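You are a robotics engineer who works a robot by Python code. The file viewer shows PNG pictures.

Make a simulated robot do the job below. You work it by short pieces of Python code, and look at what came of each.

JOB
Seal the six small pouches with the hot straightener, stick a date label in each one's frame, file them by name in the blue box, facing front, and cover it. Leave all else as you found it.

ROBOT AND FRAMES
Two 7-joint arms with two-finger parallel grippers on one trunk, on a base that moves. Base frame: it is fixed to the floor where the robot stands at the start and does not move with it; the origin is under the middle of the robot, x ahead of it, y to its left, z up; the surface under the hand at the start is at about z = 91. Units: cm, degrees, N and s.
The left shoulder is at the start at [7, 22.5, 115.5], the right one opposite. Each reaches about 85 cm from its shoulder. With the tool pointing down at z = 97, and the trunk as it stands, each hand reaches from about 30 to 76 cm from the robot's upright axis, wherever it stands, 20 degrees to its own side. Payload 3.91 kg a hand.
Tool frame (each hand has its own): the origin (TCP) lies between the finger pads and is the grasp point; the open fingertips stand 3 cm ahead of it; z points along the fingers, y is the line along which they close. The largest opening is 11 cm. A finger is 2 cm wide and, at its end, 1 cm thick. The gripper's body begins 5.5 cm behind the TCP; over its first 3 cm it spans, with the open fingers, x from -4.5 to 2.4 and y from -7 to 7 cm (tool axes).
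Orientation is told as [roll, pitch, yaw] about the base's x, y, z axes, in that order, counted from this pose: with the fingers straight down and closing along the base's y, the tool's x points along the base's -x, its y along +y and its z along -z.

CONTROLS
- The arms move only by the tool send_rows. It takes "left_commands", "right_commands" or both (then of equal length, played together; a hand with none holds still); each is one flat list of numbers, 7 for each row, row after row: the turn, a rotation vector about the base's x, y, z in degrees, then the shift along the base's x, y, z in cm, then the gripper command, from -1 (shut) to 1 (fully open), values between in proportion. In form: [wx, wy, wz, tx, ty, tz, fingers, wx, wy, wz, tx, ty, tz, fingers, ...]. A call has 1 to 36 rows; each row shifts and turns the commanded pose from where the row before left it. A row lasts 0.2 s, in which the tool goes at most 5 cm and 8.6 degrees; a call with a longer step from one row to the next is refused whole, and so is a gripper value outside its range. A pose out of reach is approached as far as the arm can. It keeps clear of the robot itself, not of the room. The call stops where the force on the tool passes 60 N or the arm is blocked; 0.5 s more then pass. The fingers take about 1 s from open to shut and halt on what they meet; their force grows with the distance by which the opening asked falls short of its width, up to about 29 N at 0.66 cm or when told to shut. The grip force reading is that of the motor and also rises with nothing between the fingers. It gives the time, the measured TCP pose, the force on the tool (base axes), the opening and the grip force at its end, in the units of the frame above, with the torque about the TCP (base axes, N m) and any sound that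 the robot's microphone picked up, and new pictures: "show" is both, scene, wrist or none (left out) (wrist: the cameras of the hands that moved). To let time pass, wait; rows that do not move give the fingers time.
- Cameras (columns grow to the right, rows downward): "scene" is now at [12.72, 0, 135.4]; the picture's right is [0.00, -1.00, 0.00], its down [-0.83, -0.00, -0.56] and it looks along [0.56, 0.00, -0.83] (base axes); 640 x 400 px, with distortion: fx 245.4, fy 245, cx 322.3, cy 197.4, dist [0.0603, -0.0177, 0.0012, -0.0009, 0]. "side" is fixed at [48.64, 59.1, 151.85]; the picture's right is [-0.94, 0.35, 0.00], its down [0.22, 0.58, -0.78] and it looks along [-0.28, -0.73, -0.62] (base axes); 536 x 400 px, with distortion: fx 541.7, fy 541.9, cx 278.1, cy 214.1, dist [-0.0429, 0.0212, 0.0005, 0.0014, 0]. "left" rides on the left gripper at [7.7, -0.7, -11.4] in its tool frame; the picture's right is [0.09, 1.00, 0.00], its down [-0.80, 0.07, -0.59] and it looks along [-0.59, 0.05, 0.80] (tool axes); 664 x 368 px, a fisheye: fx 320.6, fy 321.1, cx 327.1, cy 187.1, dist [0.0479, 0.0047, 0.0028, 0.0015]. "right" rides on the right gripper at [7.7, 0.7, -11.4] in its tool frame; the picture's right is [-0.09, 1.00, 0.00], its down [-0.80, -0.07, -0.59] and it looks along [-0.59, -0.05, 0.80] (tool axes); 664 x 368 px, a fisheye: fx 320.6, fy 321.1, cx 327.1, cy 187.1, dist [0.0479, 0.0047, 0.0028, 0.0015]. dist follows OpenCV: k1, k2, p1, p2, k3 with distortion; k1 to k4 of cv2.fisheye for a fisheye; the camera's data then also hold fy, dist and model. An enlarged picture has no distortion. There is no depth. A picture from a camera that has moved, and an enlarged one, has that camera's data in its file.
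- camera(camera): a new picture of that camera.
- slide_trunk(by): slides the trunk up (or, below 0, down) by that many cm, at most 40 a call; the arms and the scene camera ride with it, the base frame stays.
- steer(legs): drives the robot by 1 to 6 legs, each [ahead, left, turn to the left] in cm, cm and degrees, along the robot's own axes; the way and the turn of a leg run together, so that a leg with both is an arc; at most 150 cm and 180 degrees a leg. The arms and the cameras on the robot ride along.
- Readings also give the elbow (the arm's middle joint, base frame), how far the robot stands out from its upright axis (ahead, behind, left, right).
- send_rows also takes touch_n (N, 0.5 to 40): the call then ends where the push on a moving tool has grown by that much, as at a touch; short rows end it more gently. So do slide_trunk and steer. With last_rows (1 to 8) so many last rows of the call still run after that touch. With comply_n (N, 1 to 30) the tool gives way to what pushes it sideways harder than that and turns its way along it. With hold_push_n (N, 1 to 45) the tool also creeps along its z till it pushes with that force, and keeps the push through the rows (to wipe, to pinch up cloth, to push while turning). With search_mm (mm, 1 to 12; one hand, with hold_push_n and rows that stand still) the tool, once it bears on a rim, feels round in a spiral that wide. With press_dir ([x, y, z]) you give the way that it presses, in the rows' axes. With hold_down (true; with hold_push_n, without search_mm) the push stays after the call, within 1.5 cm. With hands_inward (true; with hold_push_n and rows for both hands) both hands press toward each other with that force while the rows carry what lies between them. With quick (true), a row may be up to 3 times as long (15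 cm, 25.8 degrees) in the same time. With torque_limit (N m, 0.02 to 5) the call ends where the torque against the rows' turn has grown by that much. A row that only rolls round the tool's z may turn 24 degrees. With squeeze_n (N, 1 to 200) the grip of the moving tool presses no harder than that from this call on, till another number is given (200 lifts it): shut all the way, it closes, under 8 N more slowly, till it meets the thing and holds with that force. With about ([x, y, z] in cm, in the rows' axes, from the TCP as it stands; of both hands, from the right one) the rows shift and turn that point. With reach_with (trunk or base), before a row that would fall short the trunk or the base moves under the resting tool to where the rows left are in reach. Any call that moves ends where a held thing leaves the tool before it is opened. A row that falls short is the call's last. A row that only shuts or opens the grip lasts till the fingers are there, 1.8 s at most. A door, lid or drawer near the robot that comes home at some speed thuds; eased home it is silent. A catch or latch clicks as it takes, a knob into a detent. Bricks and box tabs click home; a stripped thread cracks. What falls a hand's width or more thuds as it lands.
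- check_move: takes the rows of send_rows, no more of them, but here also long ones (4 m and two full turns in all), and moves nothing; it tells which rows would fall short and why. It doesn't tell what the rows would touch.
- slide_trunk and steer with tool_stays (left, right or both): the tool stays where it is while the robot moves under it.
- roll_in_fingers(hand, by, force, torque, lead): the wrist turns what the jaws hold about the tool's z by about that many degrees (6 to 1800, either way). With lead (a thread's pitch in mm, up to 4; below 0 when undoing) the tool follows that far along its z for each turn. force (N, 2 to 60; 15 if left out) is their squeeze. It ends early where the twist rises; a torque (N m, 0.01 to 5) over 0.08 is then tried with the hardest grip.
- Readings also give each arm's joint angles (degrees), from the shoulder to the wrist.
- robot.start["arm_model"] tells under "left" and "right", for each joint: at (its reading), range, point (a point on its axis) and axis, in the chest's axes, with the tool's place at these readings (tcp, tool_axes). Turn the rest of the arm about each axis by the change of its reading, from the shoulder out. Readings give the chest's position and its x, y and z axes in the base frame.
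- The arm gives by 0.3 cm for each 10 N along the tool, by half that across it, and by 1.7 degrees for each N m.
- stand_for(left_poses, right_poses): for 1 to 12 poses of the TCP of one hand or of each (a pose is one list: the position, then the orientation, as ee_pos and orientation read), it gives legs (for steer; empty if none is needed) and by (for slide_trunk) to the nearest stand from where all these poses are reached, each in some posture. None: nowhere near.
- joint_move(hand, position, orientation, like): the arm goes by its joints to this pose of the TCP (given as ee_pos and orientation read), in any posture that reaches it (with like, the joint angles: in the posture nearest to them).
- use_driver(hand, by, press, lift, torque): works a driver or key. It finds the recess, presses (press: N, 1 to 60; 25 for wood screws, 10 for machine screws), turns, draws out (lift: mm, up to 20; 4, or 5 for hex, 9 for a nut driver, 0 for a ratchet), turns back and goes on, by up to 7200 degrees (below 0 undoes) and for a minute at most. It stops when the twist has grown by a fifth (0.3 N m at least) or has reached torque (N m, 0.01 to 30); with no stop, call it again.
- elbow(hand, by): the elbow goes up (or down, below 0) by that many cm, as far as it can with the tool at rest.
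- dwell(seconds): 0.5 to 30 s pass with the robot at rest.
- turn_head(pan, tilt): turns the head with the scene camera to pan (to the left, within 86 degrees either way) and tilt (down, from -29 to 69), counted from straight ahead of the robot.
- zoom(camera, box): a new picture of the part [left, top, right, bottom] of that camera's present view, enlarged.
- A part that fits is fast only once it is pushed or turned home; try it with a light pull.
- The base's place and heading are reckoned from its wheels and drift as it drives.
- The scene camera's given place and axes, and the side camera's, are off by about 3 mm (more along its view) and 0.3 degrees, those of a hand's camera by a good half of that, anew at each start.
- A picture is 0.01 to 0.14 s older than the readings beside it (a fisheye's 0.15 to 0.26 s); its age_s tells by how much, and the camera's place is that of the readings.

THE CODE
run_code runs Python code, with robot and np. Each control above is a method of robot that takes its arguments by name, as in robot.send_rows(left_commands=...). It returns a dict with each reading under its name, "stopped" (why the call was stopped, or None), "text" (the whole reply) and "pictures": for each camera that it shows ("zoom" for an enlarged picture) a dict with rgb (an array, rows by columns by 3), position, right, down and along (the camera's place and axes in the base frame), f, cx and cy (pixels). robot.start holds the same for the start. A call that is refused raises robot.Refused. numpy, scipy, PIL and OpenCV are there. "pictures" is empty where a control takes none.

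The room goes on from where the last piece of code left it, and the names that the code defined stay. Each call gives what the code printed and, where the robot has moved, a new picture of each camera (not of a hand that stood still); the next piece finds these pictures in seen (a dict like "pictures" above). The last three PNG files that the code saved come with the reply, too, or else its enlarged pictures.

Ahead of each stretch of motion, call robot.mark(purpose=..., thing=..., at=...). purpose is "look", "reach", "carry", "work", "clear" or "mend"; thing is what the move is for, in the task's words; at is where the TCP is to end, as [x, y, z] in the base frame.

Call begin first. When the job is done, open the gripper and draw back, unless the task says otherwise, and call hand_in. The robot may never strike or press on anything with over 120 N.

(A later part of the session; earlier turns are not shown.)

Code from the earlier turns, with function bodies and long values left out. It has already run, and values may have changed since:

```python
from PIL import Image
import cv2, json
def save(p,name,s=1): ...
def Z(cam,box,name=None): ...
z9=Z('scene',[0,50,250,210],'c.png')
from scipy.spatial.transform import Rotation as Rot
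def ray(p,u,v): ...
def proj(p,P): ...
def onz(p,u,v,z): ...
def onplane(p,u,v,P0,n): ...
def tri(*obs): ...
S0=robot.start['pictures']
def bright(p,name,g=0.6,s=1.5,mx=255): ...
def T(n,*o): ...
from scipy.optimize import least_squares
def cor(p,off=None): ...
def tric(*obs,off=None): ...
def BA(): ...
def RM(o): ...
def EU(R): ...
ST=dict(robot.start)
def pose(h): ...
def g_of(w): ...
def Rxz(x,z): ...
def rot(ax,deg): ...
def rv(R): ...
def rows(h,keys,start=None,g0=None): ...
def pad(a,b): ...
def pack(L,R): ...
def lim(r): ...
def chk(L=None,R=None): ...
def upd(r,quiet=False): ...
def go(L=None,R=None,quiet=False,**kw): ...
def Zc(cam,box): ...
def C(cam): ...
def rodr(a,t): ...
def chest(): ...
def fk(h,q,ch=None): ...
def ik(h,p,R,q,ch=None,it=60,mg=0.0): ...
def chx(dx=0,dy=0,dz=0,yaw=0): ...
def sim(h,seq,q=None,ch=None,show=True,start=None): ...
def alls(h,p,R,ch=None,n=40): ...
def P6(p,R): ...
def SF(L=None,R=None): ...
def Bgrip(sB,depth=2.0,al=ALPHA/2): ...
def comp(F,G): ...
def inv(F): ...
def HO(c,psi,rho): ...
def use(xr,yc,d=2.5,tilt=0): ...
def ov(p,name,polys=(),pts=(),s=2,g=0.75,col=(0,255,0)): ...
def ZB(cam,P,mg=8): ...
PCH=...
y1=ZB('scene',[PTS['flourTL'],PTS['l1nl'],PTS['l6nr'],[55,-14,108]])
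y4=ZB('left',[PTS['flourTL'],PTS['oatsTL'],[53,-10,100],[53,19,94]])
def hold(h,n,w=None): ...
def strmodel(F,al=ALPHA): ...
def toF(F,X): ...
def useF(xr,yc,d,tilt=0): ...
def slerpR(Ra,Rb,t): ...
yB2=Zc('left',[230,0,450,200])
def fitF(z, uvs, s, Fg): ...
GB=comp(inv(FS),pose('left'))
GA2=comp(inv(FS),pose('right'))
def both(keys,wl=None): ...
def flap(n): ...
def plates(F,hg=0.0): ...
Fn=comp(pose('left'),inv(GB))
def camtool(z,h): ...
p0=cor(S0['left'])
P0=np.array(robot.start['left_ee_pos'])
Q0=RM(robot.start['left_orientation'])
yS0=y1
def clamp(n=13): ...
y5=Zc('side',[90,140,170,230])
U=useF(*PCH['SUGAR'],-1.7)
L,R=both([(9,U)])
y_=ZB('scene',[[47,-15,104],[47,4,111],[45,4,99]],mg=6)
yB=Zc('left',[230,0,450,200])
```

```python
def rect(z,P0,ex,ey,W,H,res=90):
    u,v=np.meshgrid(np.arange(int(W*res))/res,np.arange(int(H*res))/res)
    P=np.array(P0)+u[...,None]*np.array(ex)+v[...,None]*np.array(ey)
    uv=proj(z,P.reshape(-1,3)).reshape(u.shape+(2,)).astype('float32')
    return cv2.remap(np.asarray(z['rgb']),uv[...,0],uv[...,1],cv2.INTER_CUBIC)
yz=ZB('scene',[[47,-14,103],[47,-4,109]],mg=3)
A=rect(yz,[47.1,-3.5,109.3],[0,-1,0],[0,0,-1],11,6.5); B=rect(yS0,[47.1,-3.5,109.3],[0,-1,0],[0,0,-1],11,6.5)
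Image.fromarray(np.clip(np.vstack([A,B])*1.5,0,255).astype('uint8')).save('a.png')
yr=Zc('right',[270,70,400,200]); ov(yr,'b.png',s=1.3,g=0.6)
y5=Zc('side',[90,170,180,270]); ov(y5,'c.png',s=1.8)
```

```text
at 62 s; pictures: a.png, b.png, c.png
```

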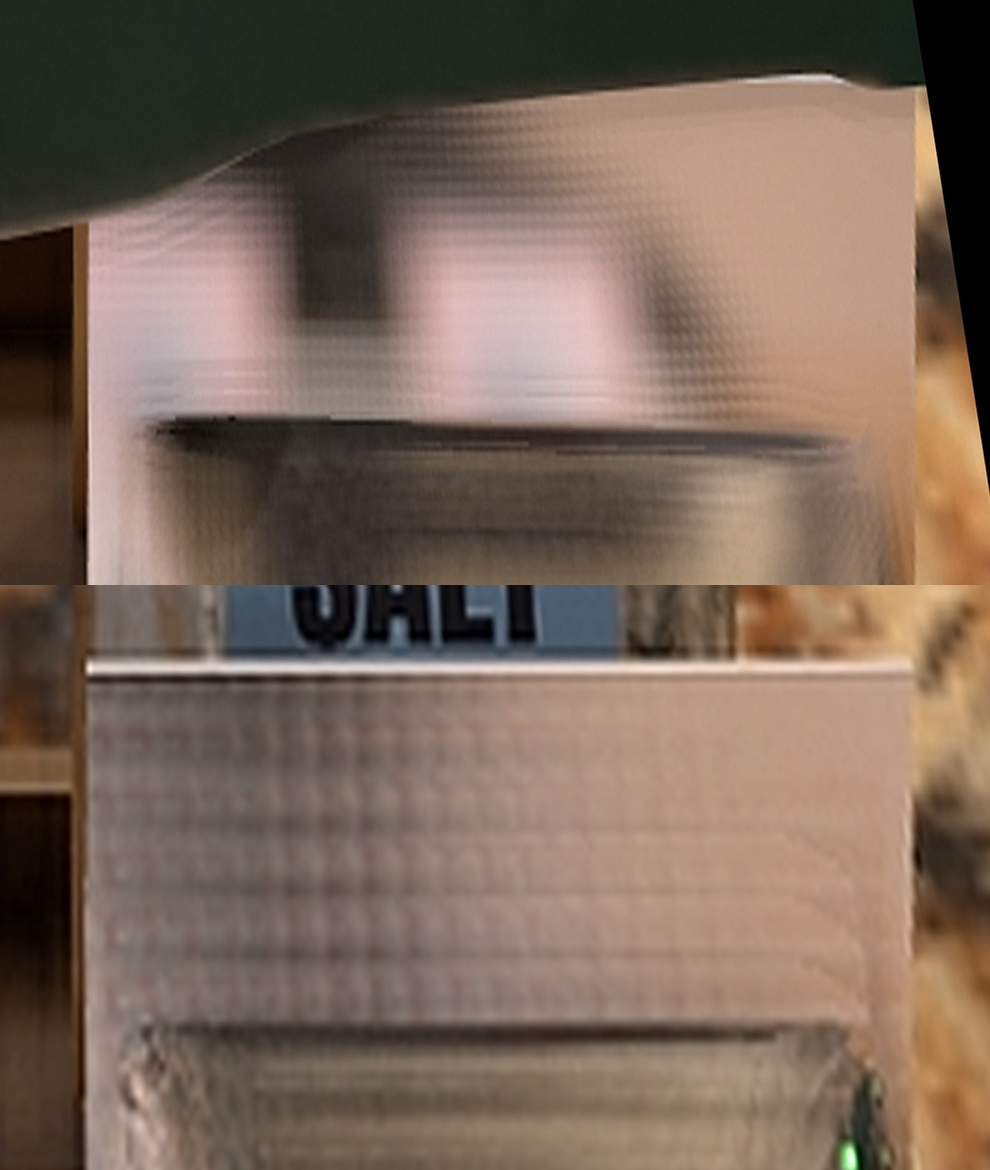

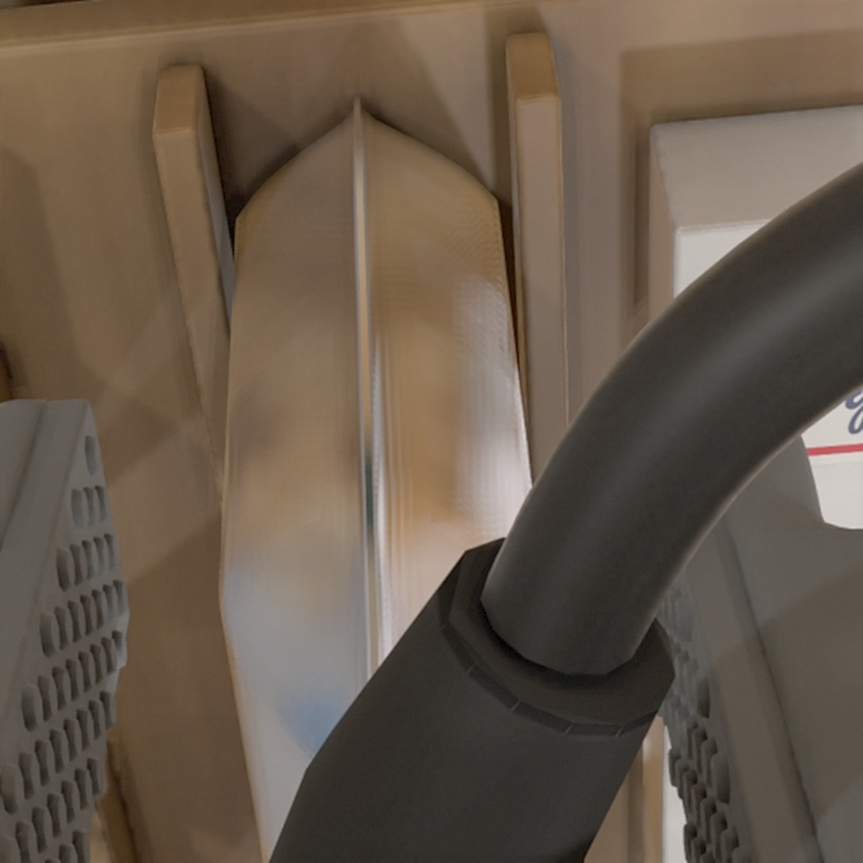

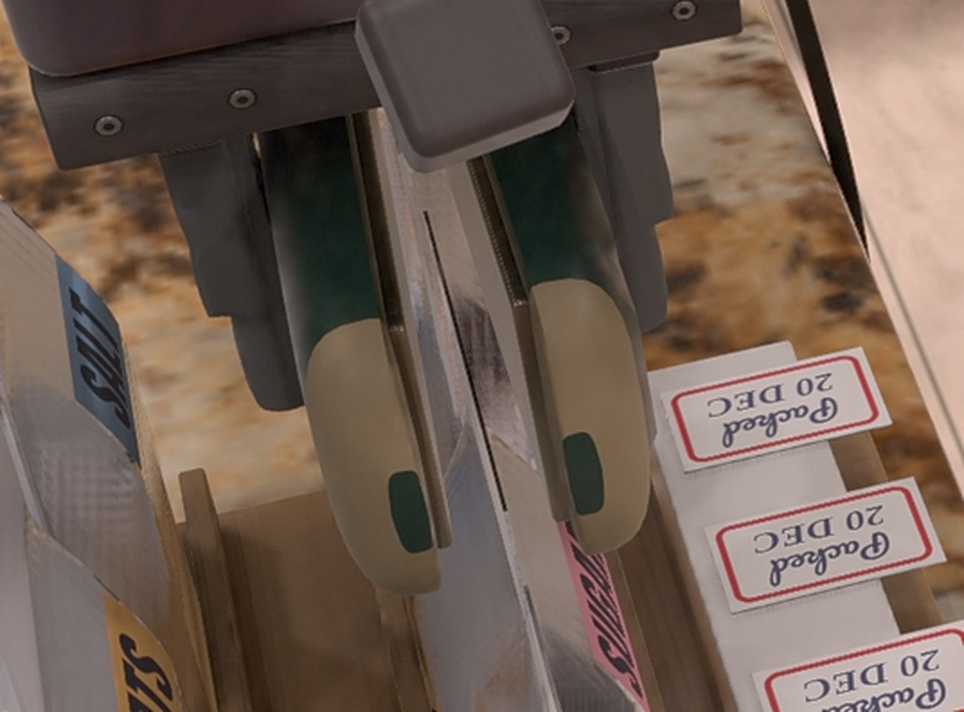

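```python
MOUNT={}
def unit(v): v=np.array(v,float); return v/np.linalg.norm(v)
for h,sg in (('left',1),('right',-1)):
    P0=np.array(robot.start[h+'_ee_pos']);Q0=RM(robot.start[h+'_orientation']); p=S0[h]
    M=Q0.T@np.stack([p['right'],p['down'],p['along']],1); print(h,Q0.T@(p['position']-P0)); print(M.round(4).tolist())
    MOUNT[h]=M
Ml=MOUNT['left']; Mr=MOUNT['right']; D=np.diag([1,-1,1.]); E=np.diag([-1,1,1.])
Mavg=Rot.from_matrix([Ml,D@Mr@E]).mean().as_matrix(); MOUNT={'left':Mavg,'right':D@Mavg@E}
def toolcam(z):
    h=z['cam']; q=dict(z); q['position']=np.array([7.7,-0.7 if h=='left' else 0.7,-11.4]); M=MOUNT[h]; q['right'],q['down'],q['along']=M[:,0],M[:,1],M[:,2]; return cor(q)
def fitB(z,uvs,s,pitch):
    zt=toolcam(z)
    def model(x):
        R=rot('y',-pitch)@np.stack([[1,0,0],[0,0,-1],[0,1,0]],1)
        c=np.array([x[0],x[2],x[1]]); return np.array([c+R@np.array([6.0,w,sg*x[3]]) for w in (2.4,-2.4) for sg in (-1,1)])
    o=least_squares(lambda x:(proj(zt,model(x))*s-np.array(uvs)).ravel(),[0,-2,0,0.8]); print('plate centre in tool x,z,y, halfgap',o.x,'res',o.fun.round(0)); return o.x
for pitch in (12,-12):
    fitB(yB2,[(279,415),(547,443),(317,133),(490,153)],1.2,pitch)
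fitB(yB,[(289,279),(541,305),(320,84),(484,103)],1.2,10)
fitB(yB,[(289,279),(541,305),(320,84),(484,103)],1.2,-10)
y_=ZB('scene',[[47,-20,110],[47,11,116],[45,4,106]],mg=6); Fn=comp(pose('left'),inv(GB)); ov(y_,'a.png',g=0.6,polys=plates(Fn,0.8))
```

```text
left [  7.61  -0.57 -11.36]
[[0.086, -0.8026, -0.5902], [0.9962, 0.067, 0.0541], [-0.0038, -0.5926, 0.8054]]
right [  7.92   0.77 -11.32]
[[-0.0879, -0.7992, -0.5945], [0.9961, -0.0695, -0.0539], [0.0017, -0.597, 0.8022]]
plate centre in tool x,z,y, halfgap [  1.38 -10.56  -0.8   -0.02] res [   0.    7.   -6.    1.   10.  119. -172.   98.]
plate centre in tool x,z,y, halfgap [ 0.09 -1.83 -0.16  0.83] res [ 3.  3.  1. -3. -5.  1. -1. -1.]
plate centre in tool x,z,y, halfgap [-2.59 14.83  1.14  2.58] res [ 12. -90. -11. -94. -15. 109.  14. 109.]
plate centre in tool x,z,y, halfgap [ 0.41 -0.49 -0.12  0.9 ] res [ 3.  2. -1. -1. -4.  0.  2. -1.]
at 62 s; pictures: a.png
```

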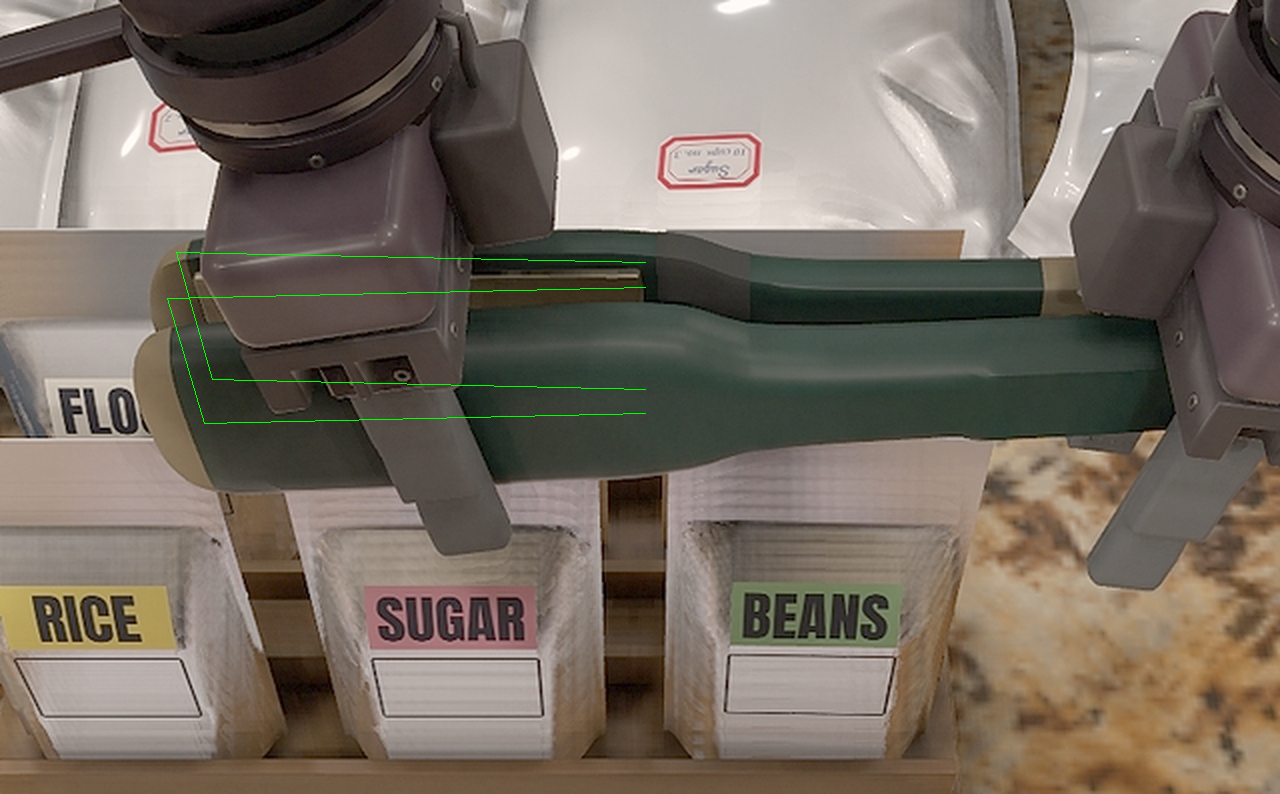

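```python
def resag(deg):
    global GB,GA2
    T=(np.zeros(3),rot('z',-deg)); GB=comp(inv(T),GB); GA2=comp(inv(T),GA2)
resag(1.7)
U=useF(*PCH['SUGAR'],2.95,tilt=1.7)
robot.mark(purpose='work',thing='seal the SUGAR pouch',at=[float(v) for v in comp(U,GB)[0]])
L,R=both([(6,U)])
L=np.vstack([L,hold('left',1,5.2),hold('left',1,4.5),hold('left',1,0),hold('left',2,0)])
go(L,R); tc=ST['time']
yB=Zc('left',[230,0,450,200]); 
Fn=comp(pose('left'),inv(GB))
y_=ZB('scene',[[47,-15,104],[47,11,113],[45,4,99]],mg=6)
y5=Zc('side',[90,180,180,290])
ov(yB,'b.png',s=1.2,g=0.6); ov(y_,'a.png',g=0.6,polys=plates(Fn)+[flap('SUGAR')]); ov(y5,'c.png',s=1.8)
```

```text
t 64.9 stopped: None
  left [47.27, 1.56, 106.65] [-0.7, -11.9, -90.3] F [-2.1, 1.9, 0.3] M [0.0, 0.15, 0.04] w 3.99 gf 28.8 q [119.7, 25.9, -122.0, 104.3, -53.5, 24.4, 79.9]
  right [47.29, -17.81, 104.36] [0.3, -9.8, 89.7] F [-0.9, -2.1, 0.2] M [0.09, 0.23, 0.22] w 3.96 gf 28.8 q [113.0, 40.0, -117.6, 107.0, -63.9, 17.2, 67.4]
  > left joints allow a turn about the tool's z of: [260.0, -100.0]
  > right joints allow a turn about the tool's z of: [110.0, -250.0]
at 65 s; pictures: scene, right, left, side, b.png, a.png, c.png
```

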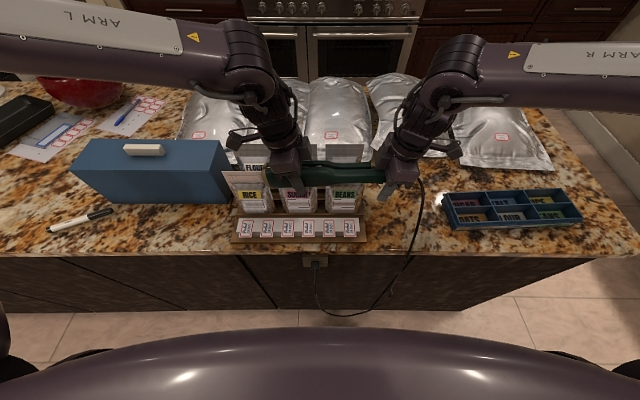

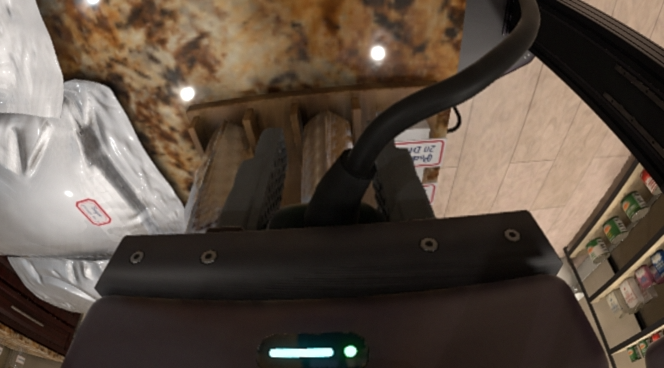

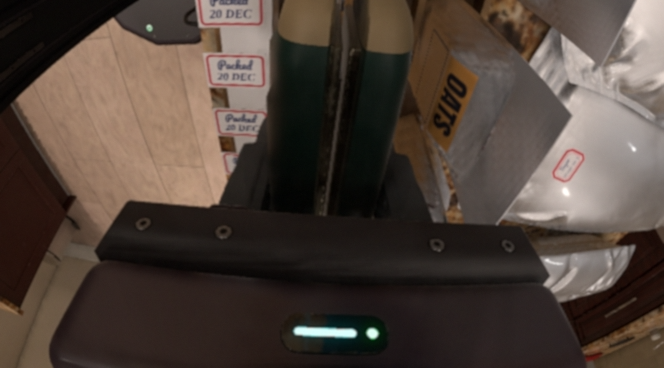

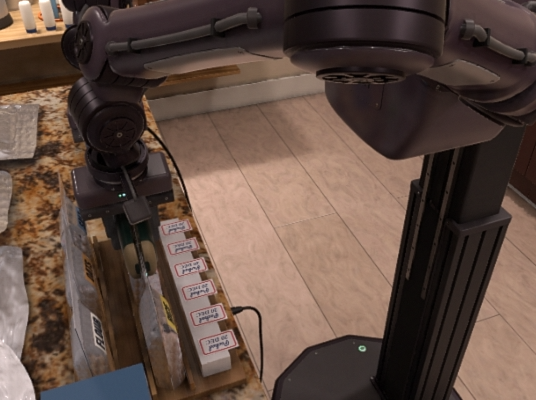

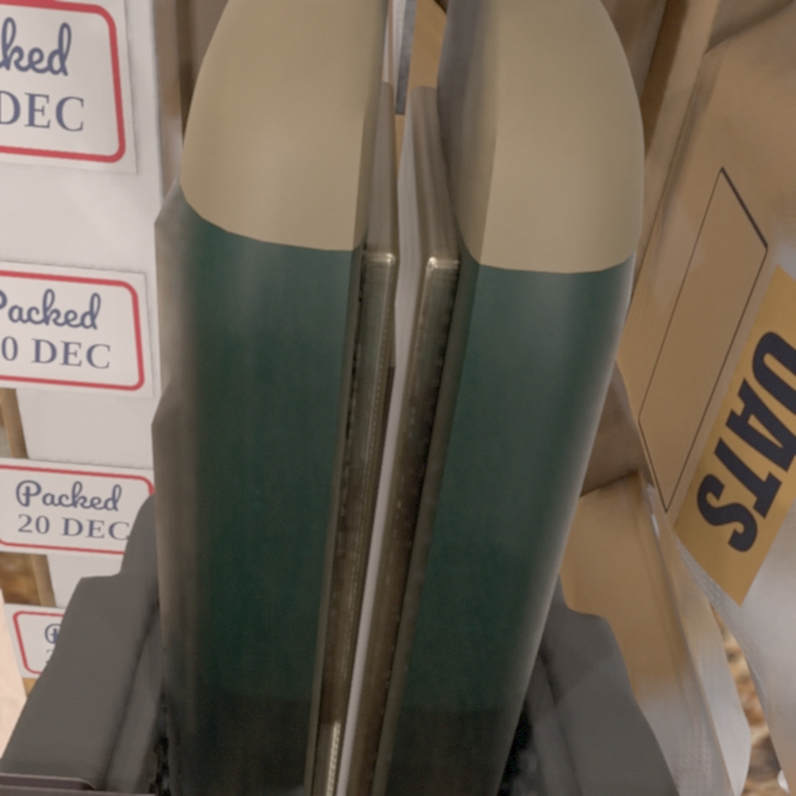

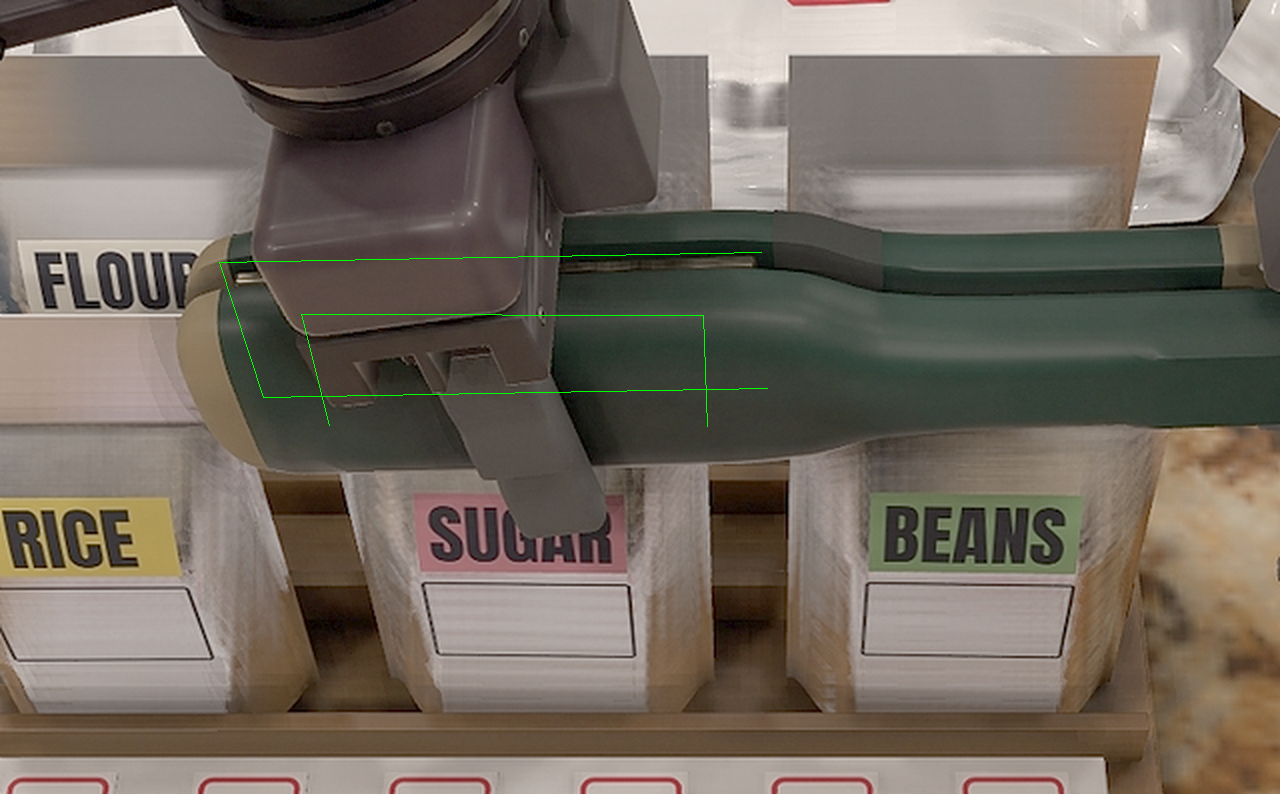

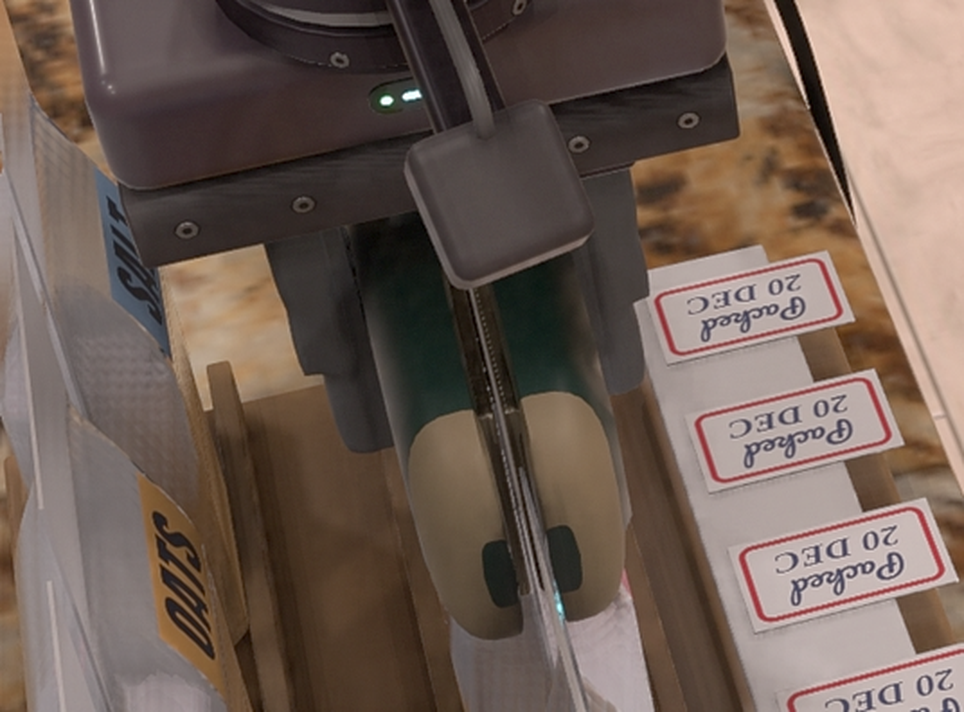

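```python
while True:
    r=robot.dwell(seconds=1.0); upd(r,True)
    print(r['time'],r['left_grip_width'],[l for l in r['text'].split('\n') if 'heard' in l])
    if r['time']>69.5: break
go(np.vstack([hold('left',1,w) for w in (3.8,4.25,4.7,5.2)]))
U1=useF(*PCH['SUGAR'],-1.6,tilt=1.7); U2=useF(*PCH['RICE'],-2.0,tilt=5)
robot.mark(purpose='carry',thing='hot straightener, to the RICE pouch',at=[float(v) for v in comp(U2,GB)[0]])
L,R=both([(6,U1),(9,U2)]); go(L,R)
y_=ZB('scene',[[47,-15,104],[47,9,111],[45,9,99]],mg=6); ov(y_,'a.png',g=0.75)
yB=Zc('left',[230,0,450,200]); ov(yB,'b.png',s=1.2,g=0.6)
```

```text
65.9 4.01 []
66.9 4.01 []
67.9 4.01 []
68.9 4.01 []
69.9 4.01 []
t 72.0 stopped: None
  left [47.46, 1.38, 106.55] [-0.6, -12.0, -90.3] F [0.8, 0.4, -0.5] M [-0.02, 0.01, -0.02] w 5.28 gf 2.7 q [119.7, 26.0, -121.9, 104.4, -53.5, 24.2, 79.9]
  right [47.23, -17.82, 104.27] [-0.1, -9.6, 89.4] F [-0.7, -0.7, -0.6] M [-0.12, -0.07, 0.03] w 3.99 gf 28.8 q [113.1, 40.0, -117.5, 107.5, -63.9, 16.4, 68.1]
  > left joints allow a turn about the tool's z of: [260.0, -100.0]
t 76.2 stopped: None
  left [47.3, 12.9, 111.38] [-0.2, -15.4, -90.8] F [0.8, 3.1, 0.0] M [-0.05, -0.01, 0.02] w 5.29 gf 2.4 q [128.9, 45.9, -125.6, 109.2, -61.0, 30.2, 63.6]
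  right [47.1, -7.01, 110.53] [0.6, -5.7, 89.4] F [0.3, -3.2, -4.3] M [-0.43, -0.04, 0.07] w 3.99 gf 29.2 q [117.6, 20.0, -110.3, 98.8, -69.7, 25.3, 80.3]
  > left joints allow a turn about the tool's z of: [240.0, -110.0]
  > right joints allow a turn about the tool's z of: [90.0, -270.0]
at 76 s; pictures: scene, right, left, side, a.png, b.png
```

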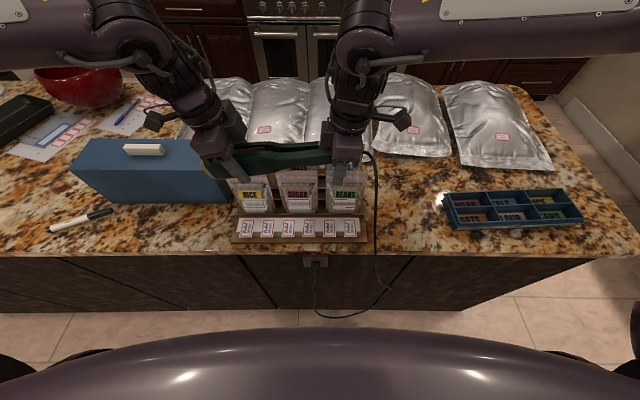

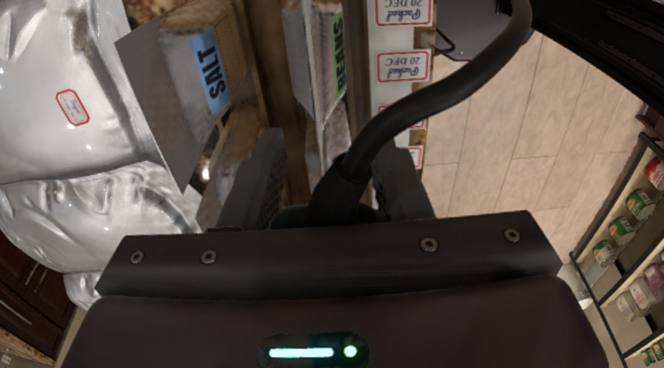

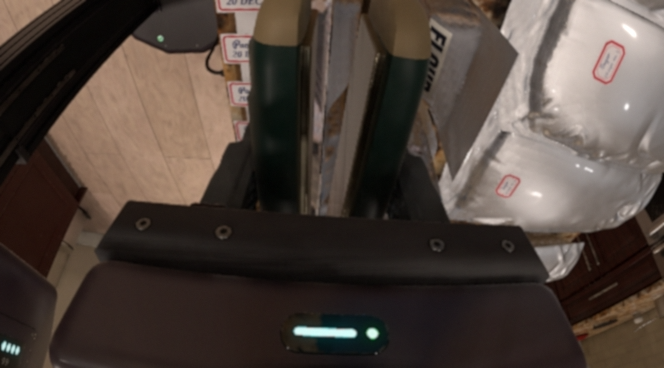

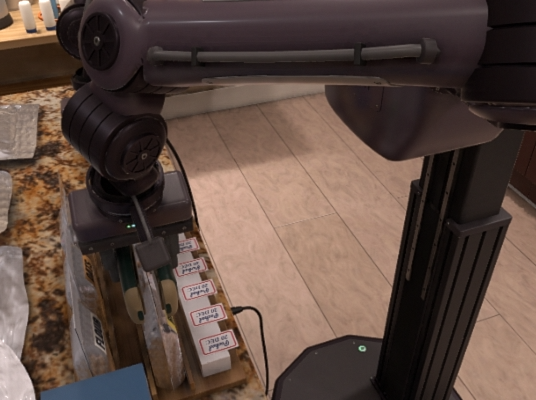

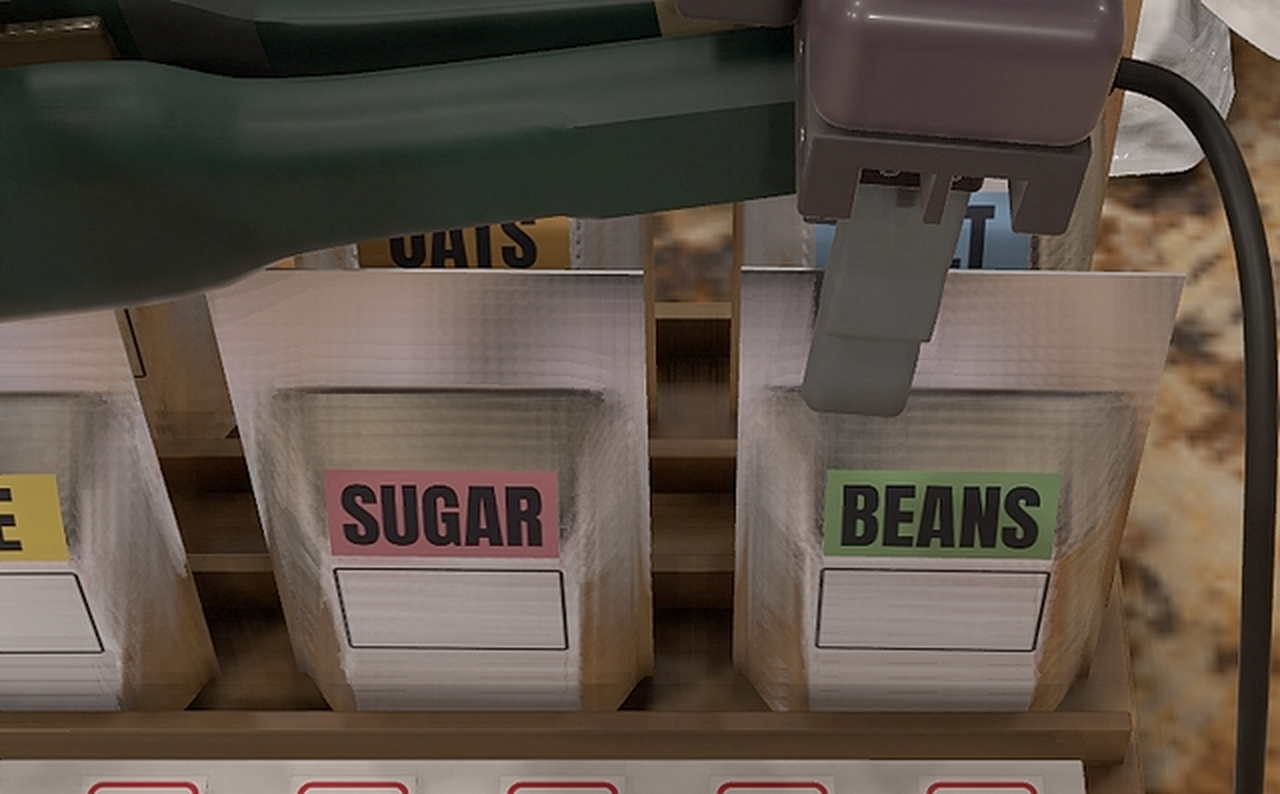

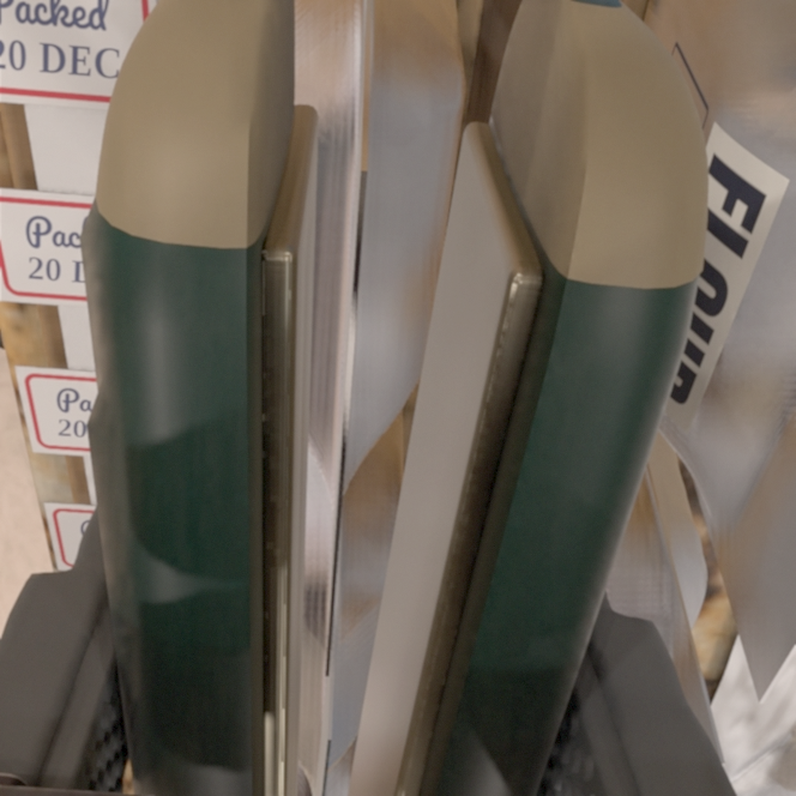

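```python
Fn=comp(pose('right'),inv(GA2)); Fl=comp(pose('left'),inv(GB))
y_=ZB('scene',[[47,-10,116],[47,23,117],[45,23,104]],mg=6); ov(y_,'a.png',g=0.6,polys=plates(Fl,0.8))
for pitch in (-6,-8,-10): fitB(yB,[(291,255),(514,275),(317,108),(466,123)],1.2,pitch)
print(comp(inv(pose('left')),Fl)[0]+comp(inv(pose('left')),Fl)[1]@[20.5,0,0])
yz=ZB('scene',[[47,-3,103],[47,7,109]],mg=3); ov(yz,'b.png',g=0.8)
yr=Zc('right',[100,0,360,200]); ov(yr,'c.png',s=1.4,g=0.6)
```

```text
plate centre in tool x,z,y, halfgap [ 0.25 -0.39 -0.19  0.84] res [ 2. -0.  1.  0. -3. -0. -1.  0.]
plate centre in tool x,z,y, halfgap [ 0.08  1.08 -0.11  0.95] res [ 3.  0. -3.  1. -4. -1.  4. -0.]
plate centre in tool x,z,y, halfgap [-0.08  2.56 -0.03  1.07] res [ 3.  1. -6.  1. -4. -2.  7. -1.]
[ 0.36 -0.15 -1.3 ]
at 76 s; pictures: a.png, b.png, c.png
```

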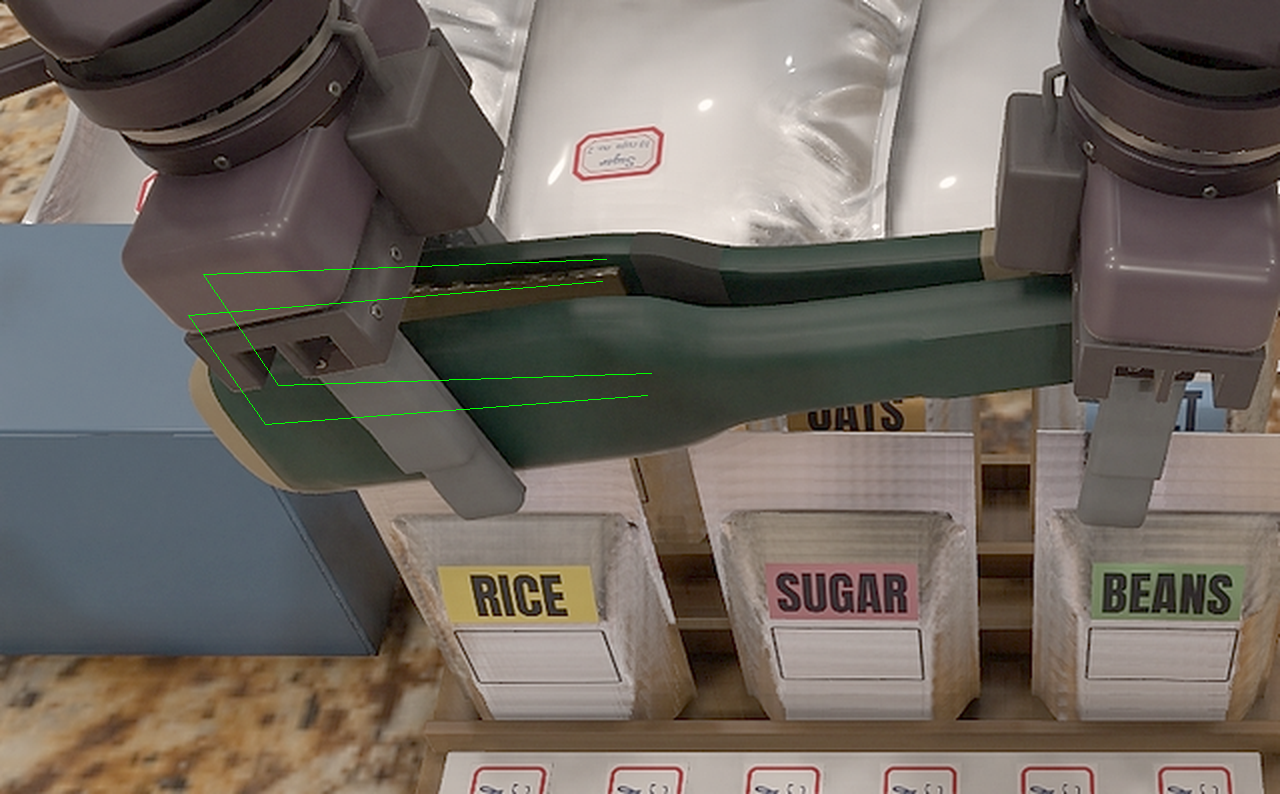

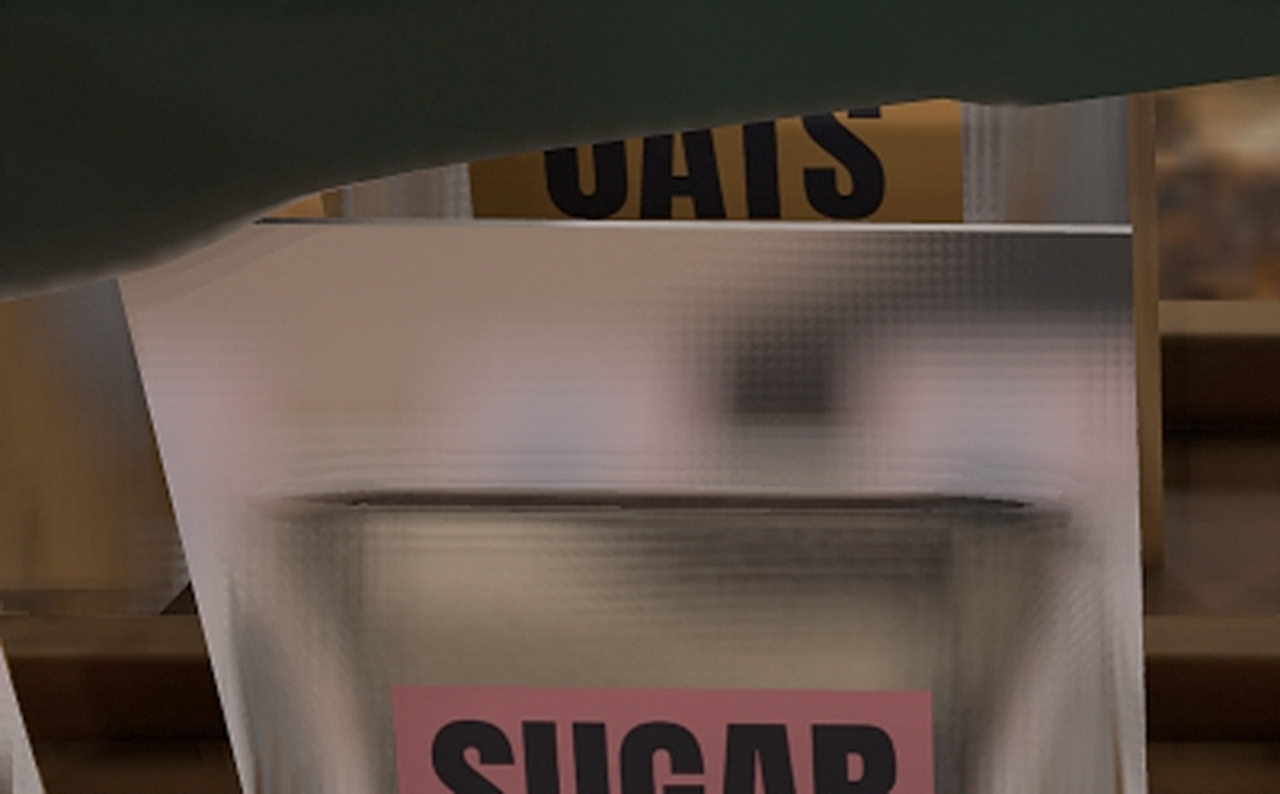

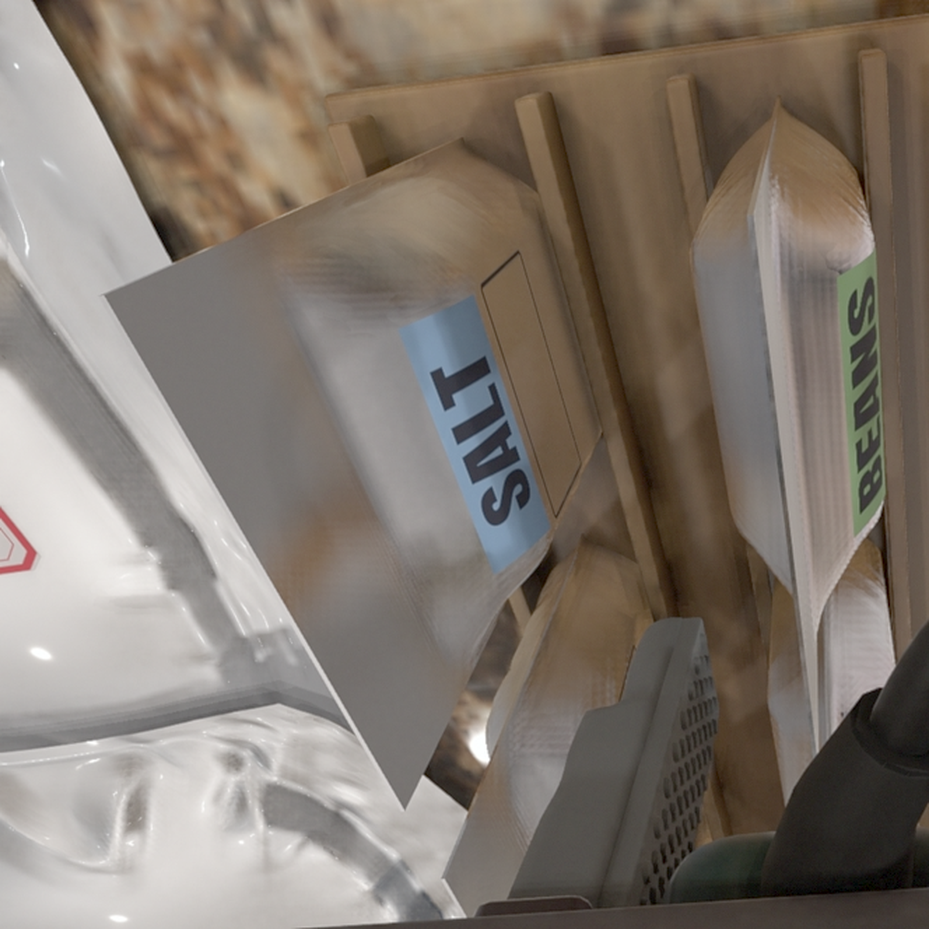

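```python
resag(2.6)
U=useF(*PCH['RICE'],1.6,tilt=7.6)
robot.mark(purpose='work',thing='seal the RICE pouch',at=[float(v) for v in comp(useF(*PCH['RICE'],2.9,tilt=8),GB)[0]])
L,R=both([(6,U)])
L=np.vstack([L]+[hold('left',1,w) for w in (5.7,6.2,6.7,7.2,7.2,7.2,7.2)])
r=go(L,R); print(r['left_mean force'],r['right_mean force'])
Fl=comp(pose('left'),inv(GB))
yB=Zc('left',[200,0,480,200]); ov(yB,'b.png',s=1.2,g=0.6)
y_=ZB('scene',[[47,-10,113],[47,23,114],[45,23,101]],mg=6); ov(y_,'a.png',g=0.6,polys=plates(Fl,2.0)+[flap('RICE')])
```

```text
t 79.4 stopped: None
  left [47.21, 12.75, 108.89] [-0.1, -15.6, -90.6] F [0.5, -1.1, 0.6] M [0.01, -0.04, 0.02] w 7.21 gf 1.3 q [125.7, 46.3, -126.0, 109.7, -58.9, 27.0, 63.9]
  right [46.93, -6.92, 107.8] [0.3, -6.9, 89.5] F [-0.5, 1.5, -4.3] M [-0.54, 0.03, 0.1] w 4.04 gf 28.7 q [114.2, 21.1, -110.9, 100.2, -67.0, 21.3, 80.9]
  > left joints allow a turn about the tool's z of: [240.0, -110.0]
  > right joints allow a turn about the tool's z of: [90.0, -270.0]
[0.36, -0.57, 0.36] [-0.47, 0.37, -4.52]
at 79 s; pictures: scene, right, left, side, b.png, a.png
```

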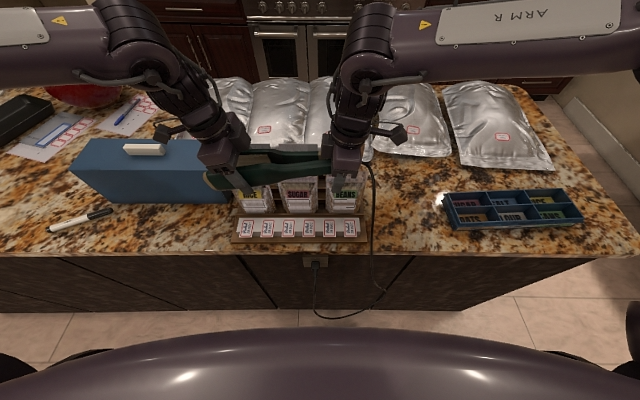

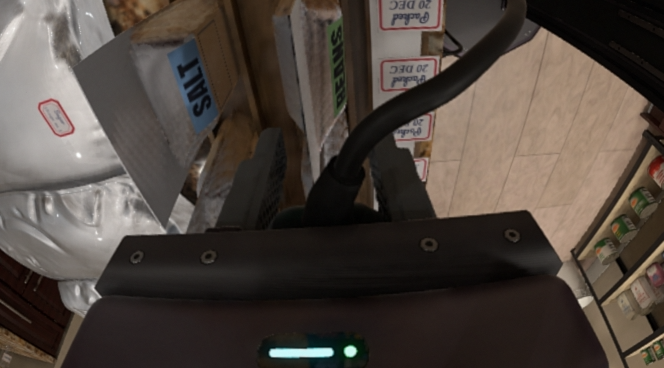

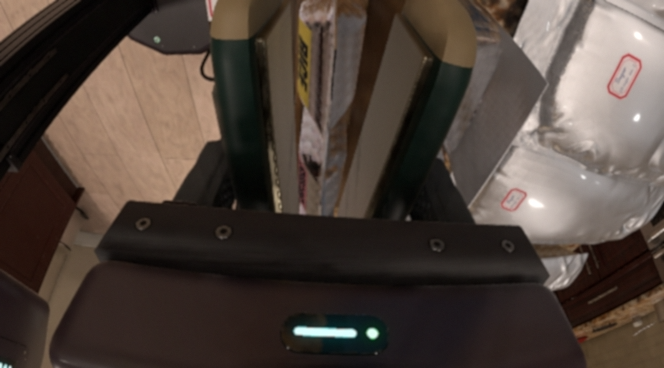

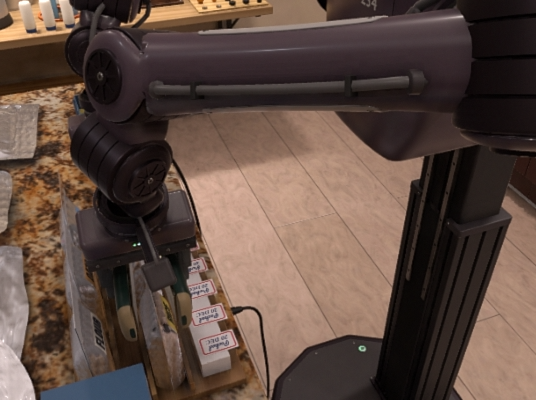

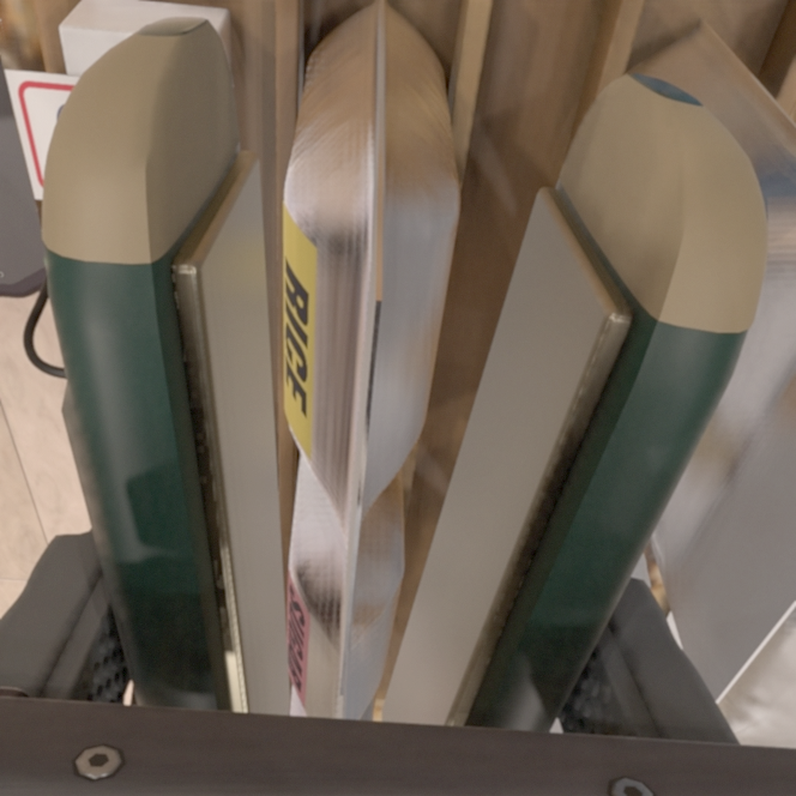

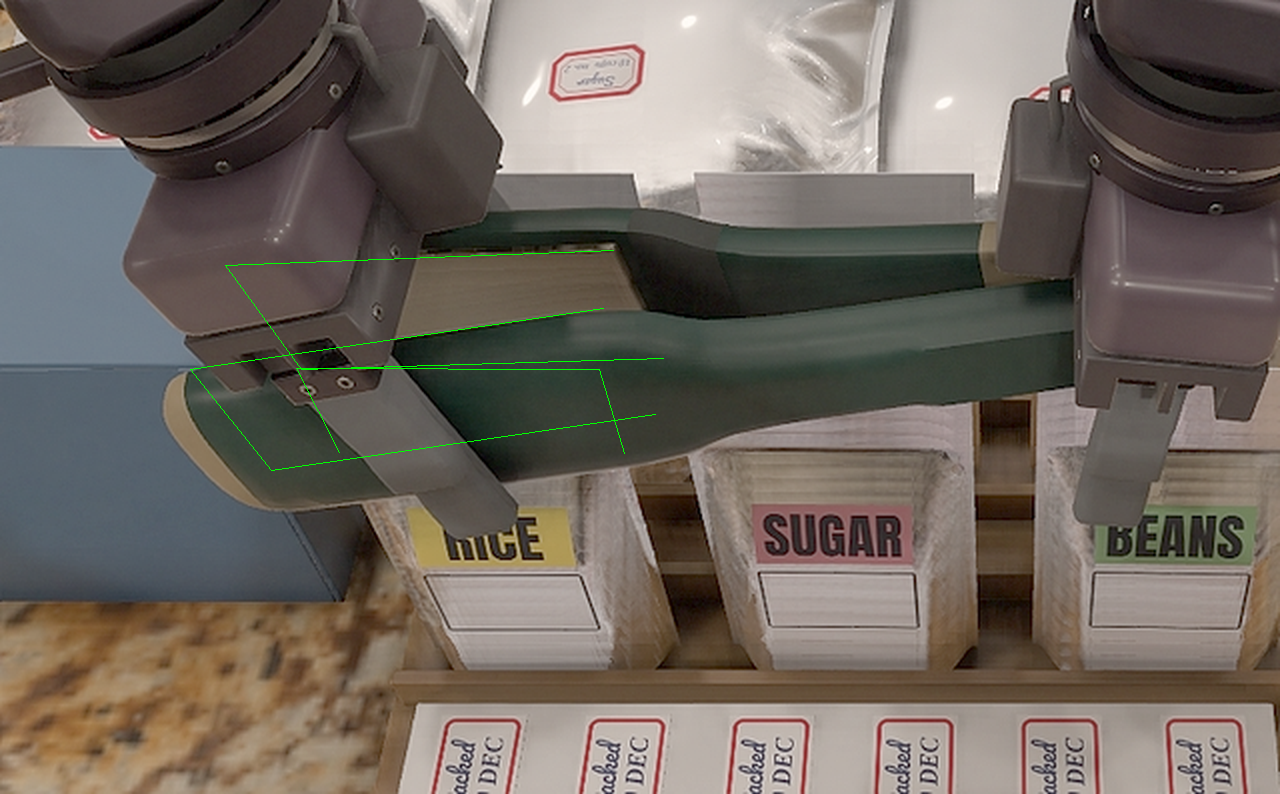

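```python
y4['cam']='left'
c9=cor(z9); cl=cor(S0['left'])
print('lid top near-right',tri((c9,498,175),(cl,351,27)))
print('lid top far-right',tri((c9,531,95),(cl,336,154)))
print('lid top near-left',tri((c9,82,175),(cl,650,103)))
print('lid top far-left',tri((c9,160,94),(cl,612,181)))
print('lid bottom near-right',onz(c9,558,298,91),'near-left',onz(c9,226,297,91))
for pitch in (-7,-8,-9): fitB(yB,[(195,267),(613,317),(256,155),(541,189)],1.2,pitch)
print(comp(inv(pose('left')),Fl)[0]+comp(inv(pose('left')),Fl)[1]@[20.5,0,0], np.degrees(np.arcsin(comp(inv(pose('left')),Fl)[1][2,0])))
ov(yB,'b.png',s=1.2,g=0.6,polys=plates(Fl,2.0)+[flap('RICE')])
```

```text
lid top near-right (array([ 49.72,  22.25, 105.26]), array([0.01, 0.01]))
lid top far-right (array([ 59.76,  22.24, 105.29]), array([0.02, 0.02]))
lid top near-left (array([ 50.27,  53.74, 104.68]), array([0.1, 0.1]))
lid top far-left (array([ 59.5 ,  52.72, 105.52]), array([0.06, 0.06]))
lid bottom near-right [49.99 22.44 91.  ] near-left [50.01 53.37 91.  ]
plate centre in tool x,z,y, halfgap [ 0.43 -0.38 -0.12  2.03] res [ 2.  5.  3. -6. -4.  3. -4. -2.]
plate centre in tool x,z,y, halfgap [ 0.38  0.19 -0.08  2.14] res [ 3.  6.  1. -5. -6.  1. -1. -3.]
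plate centre in tool x,z,y, halfgap [ 0.33  0.78 -0.05  2.24] res [ 4.  7. -1. -4. -7.  0.  2. -4.]
[ 0.5  -0.15 -0.38] -7.777510700396579
at 79 s; pictures: b.png
```

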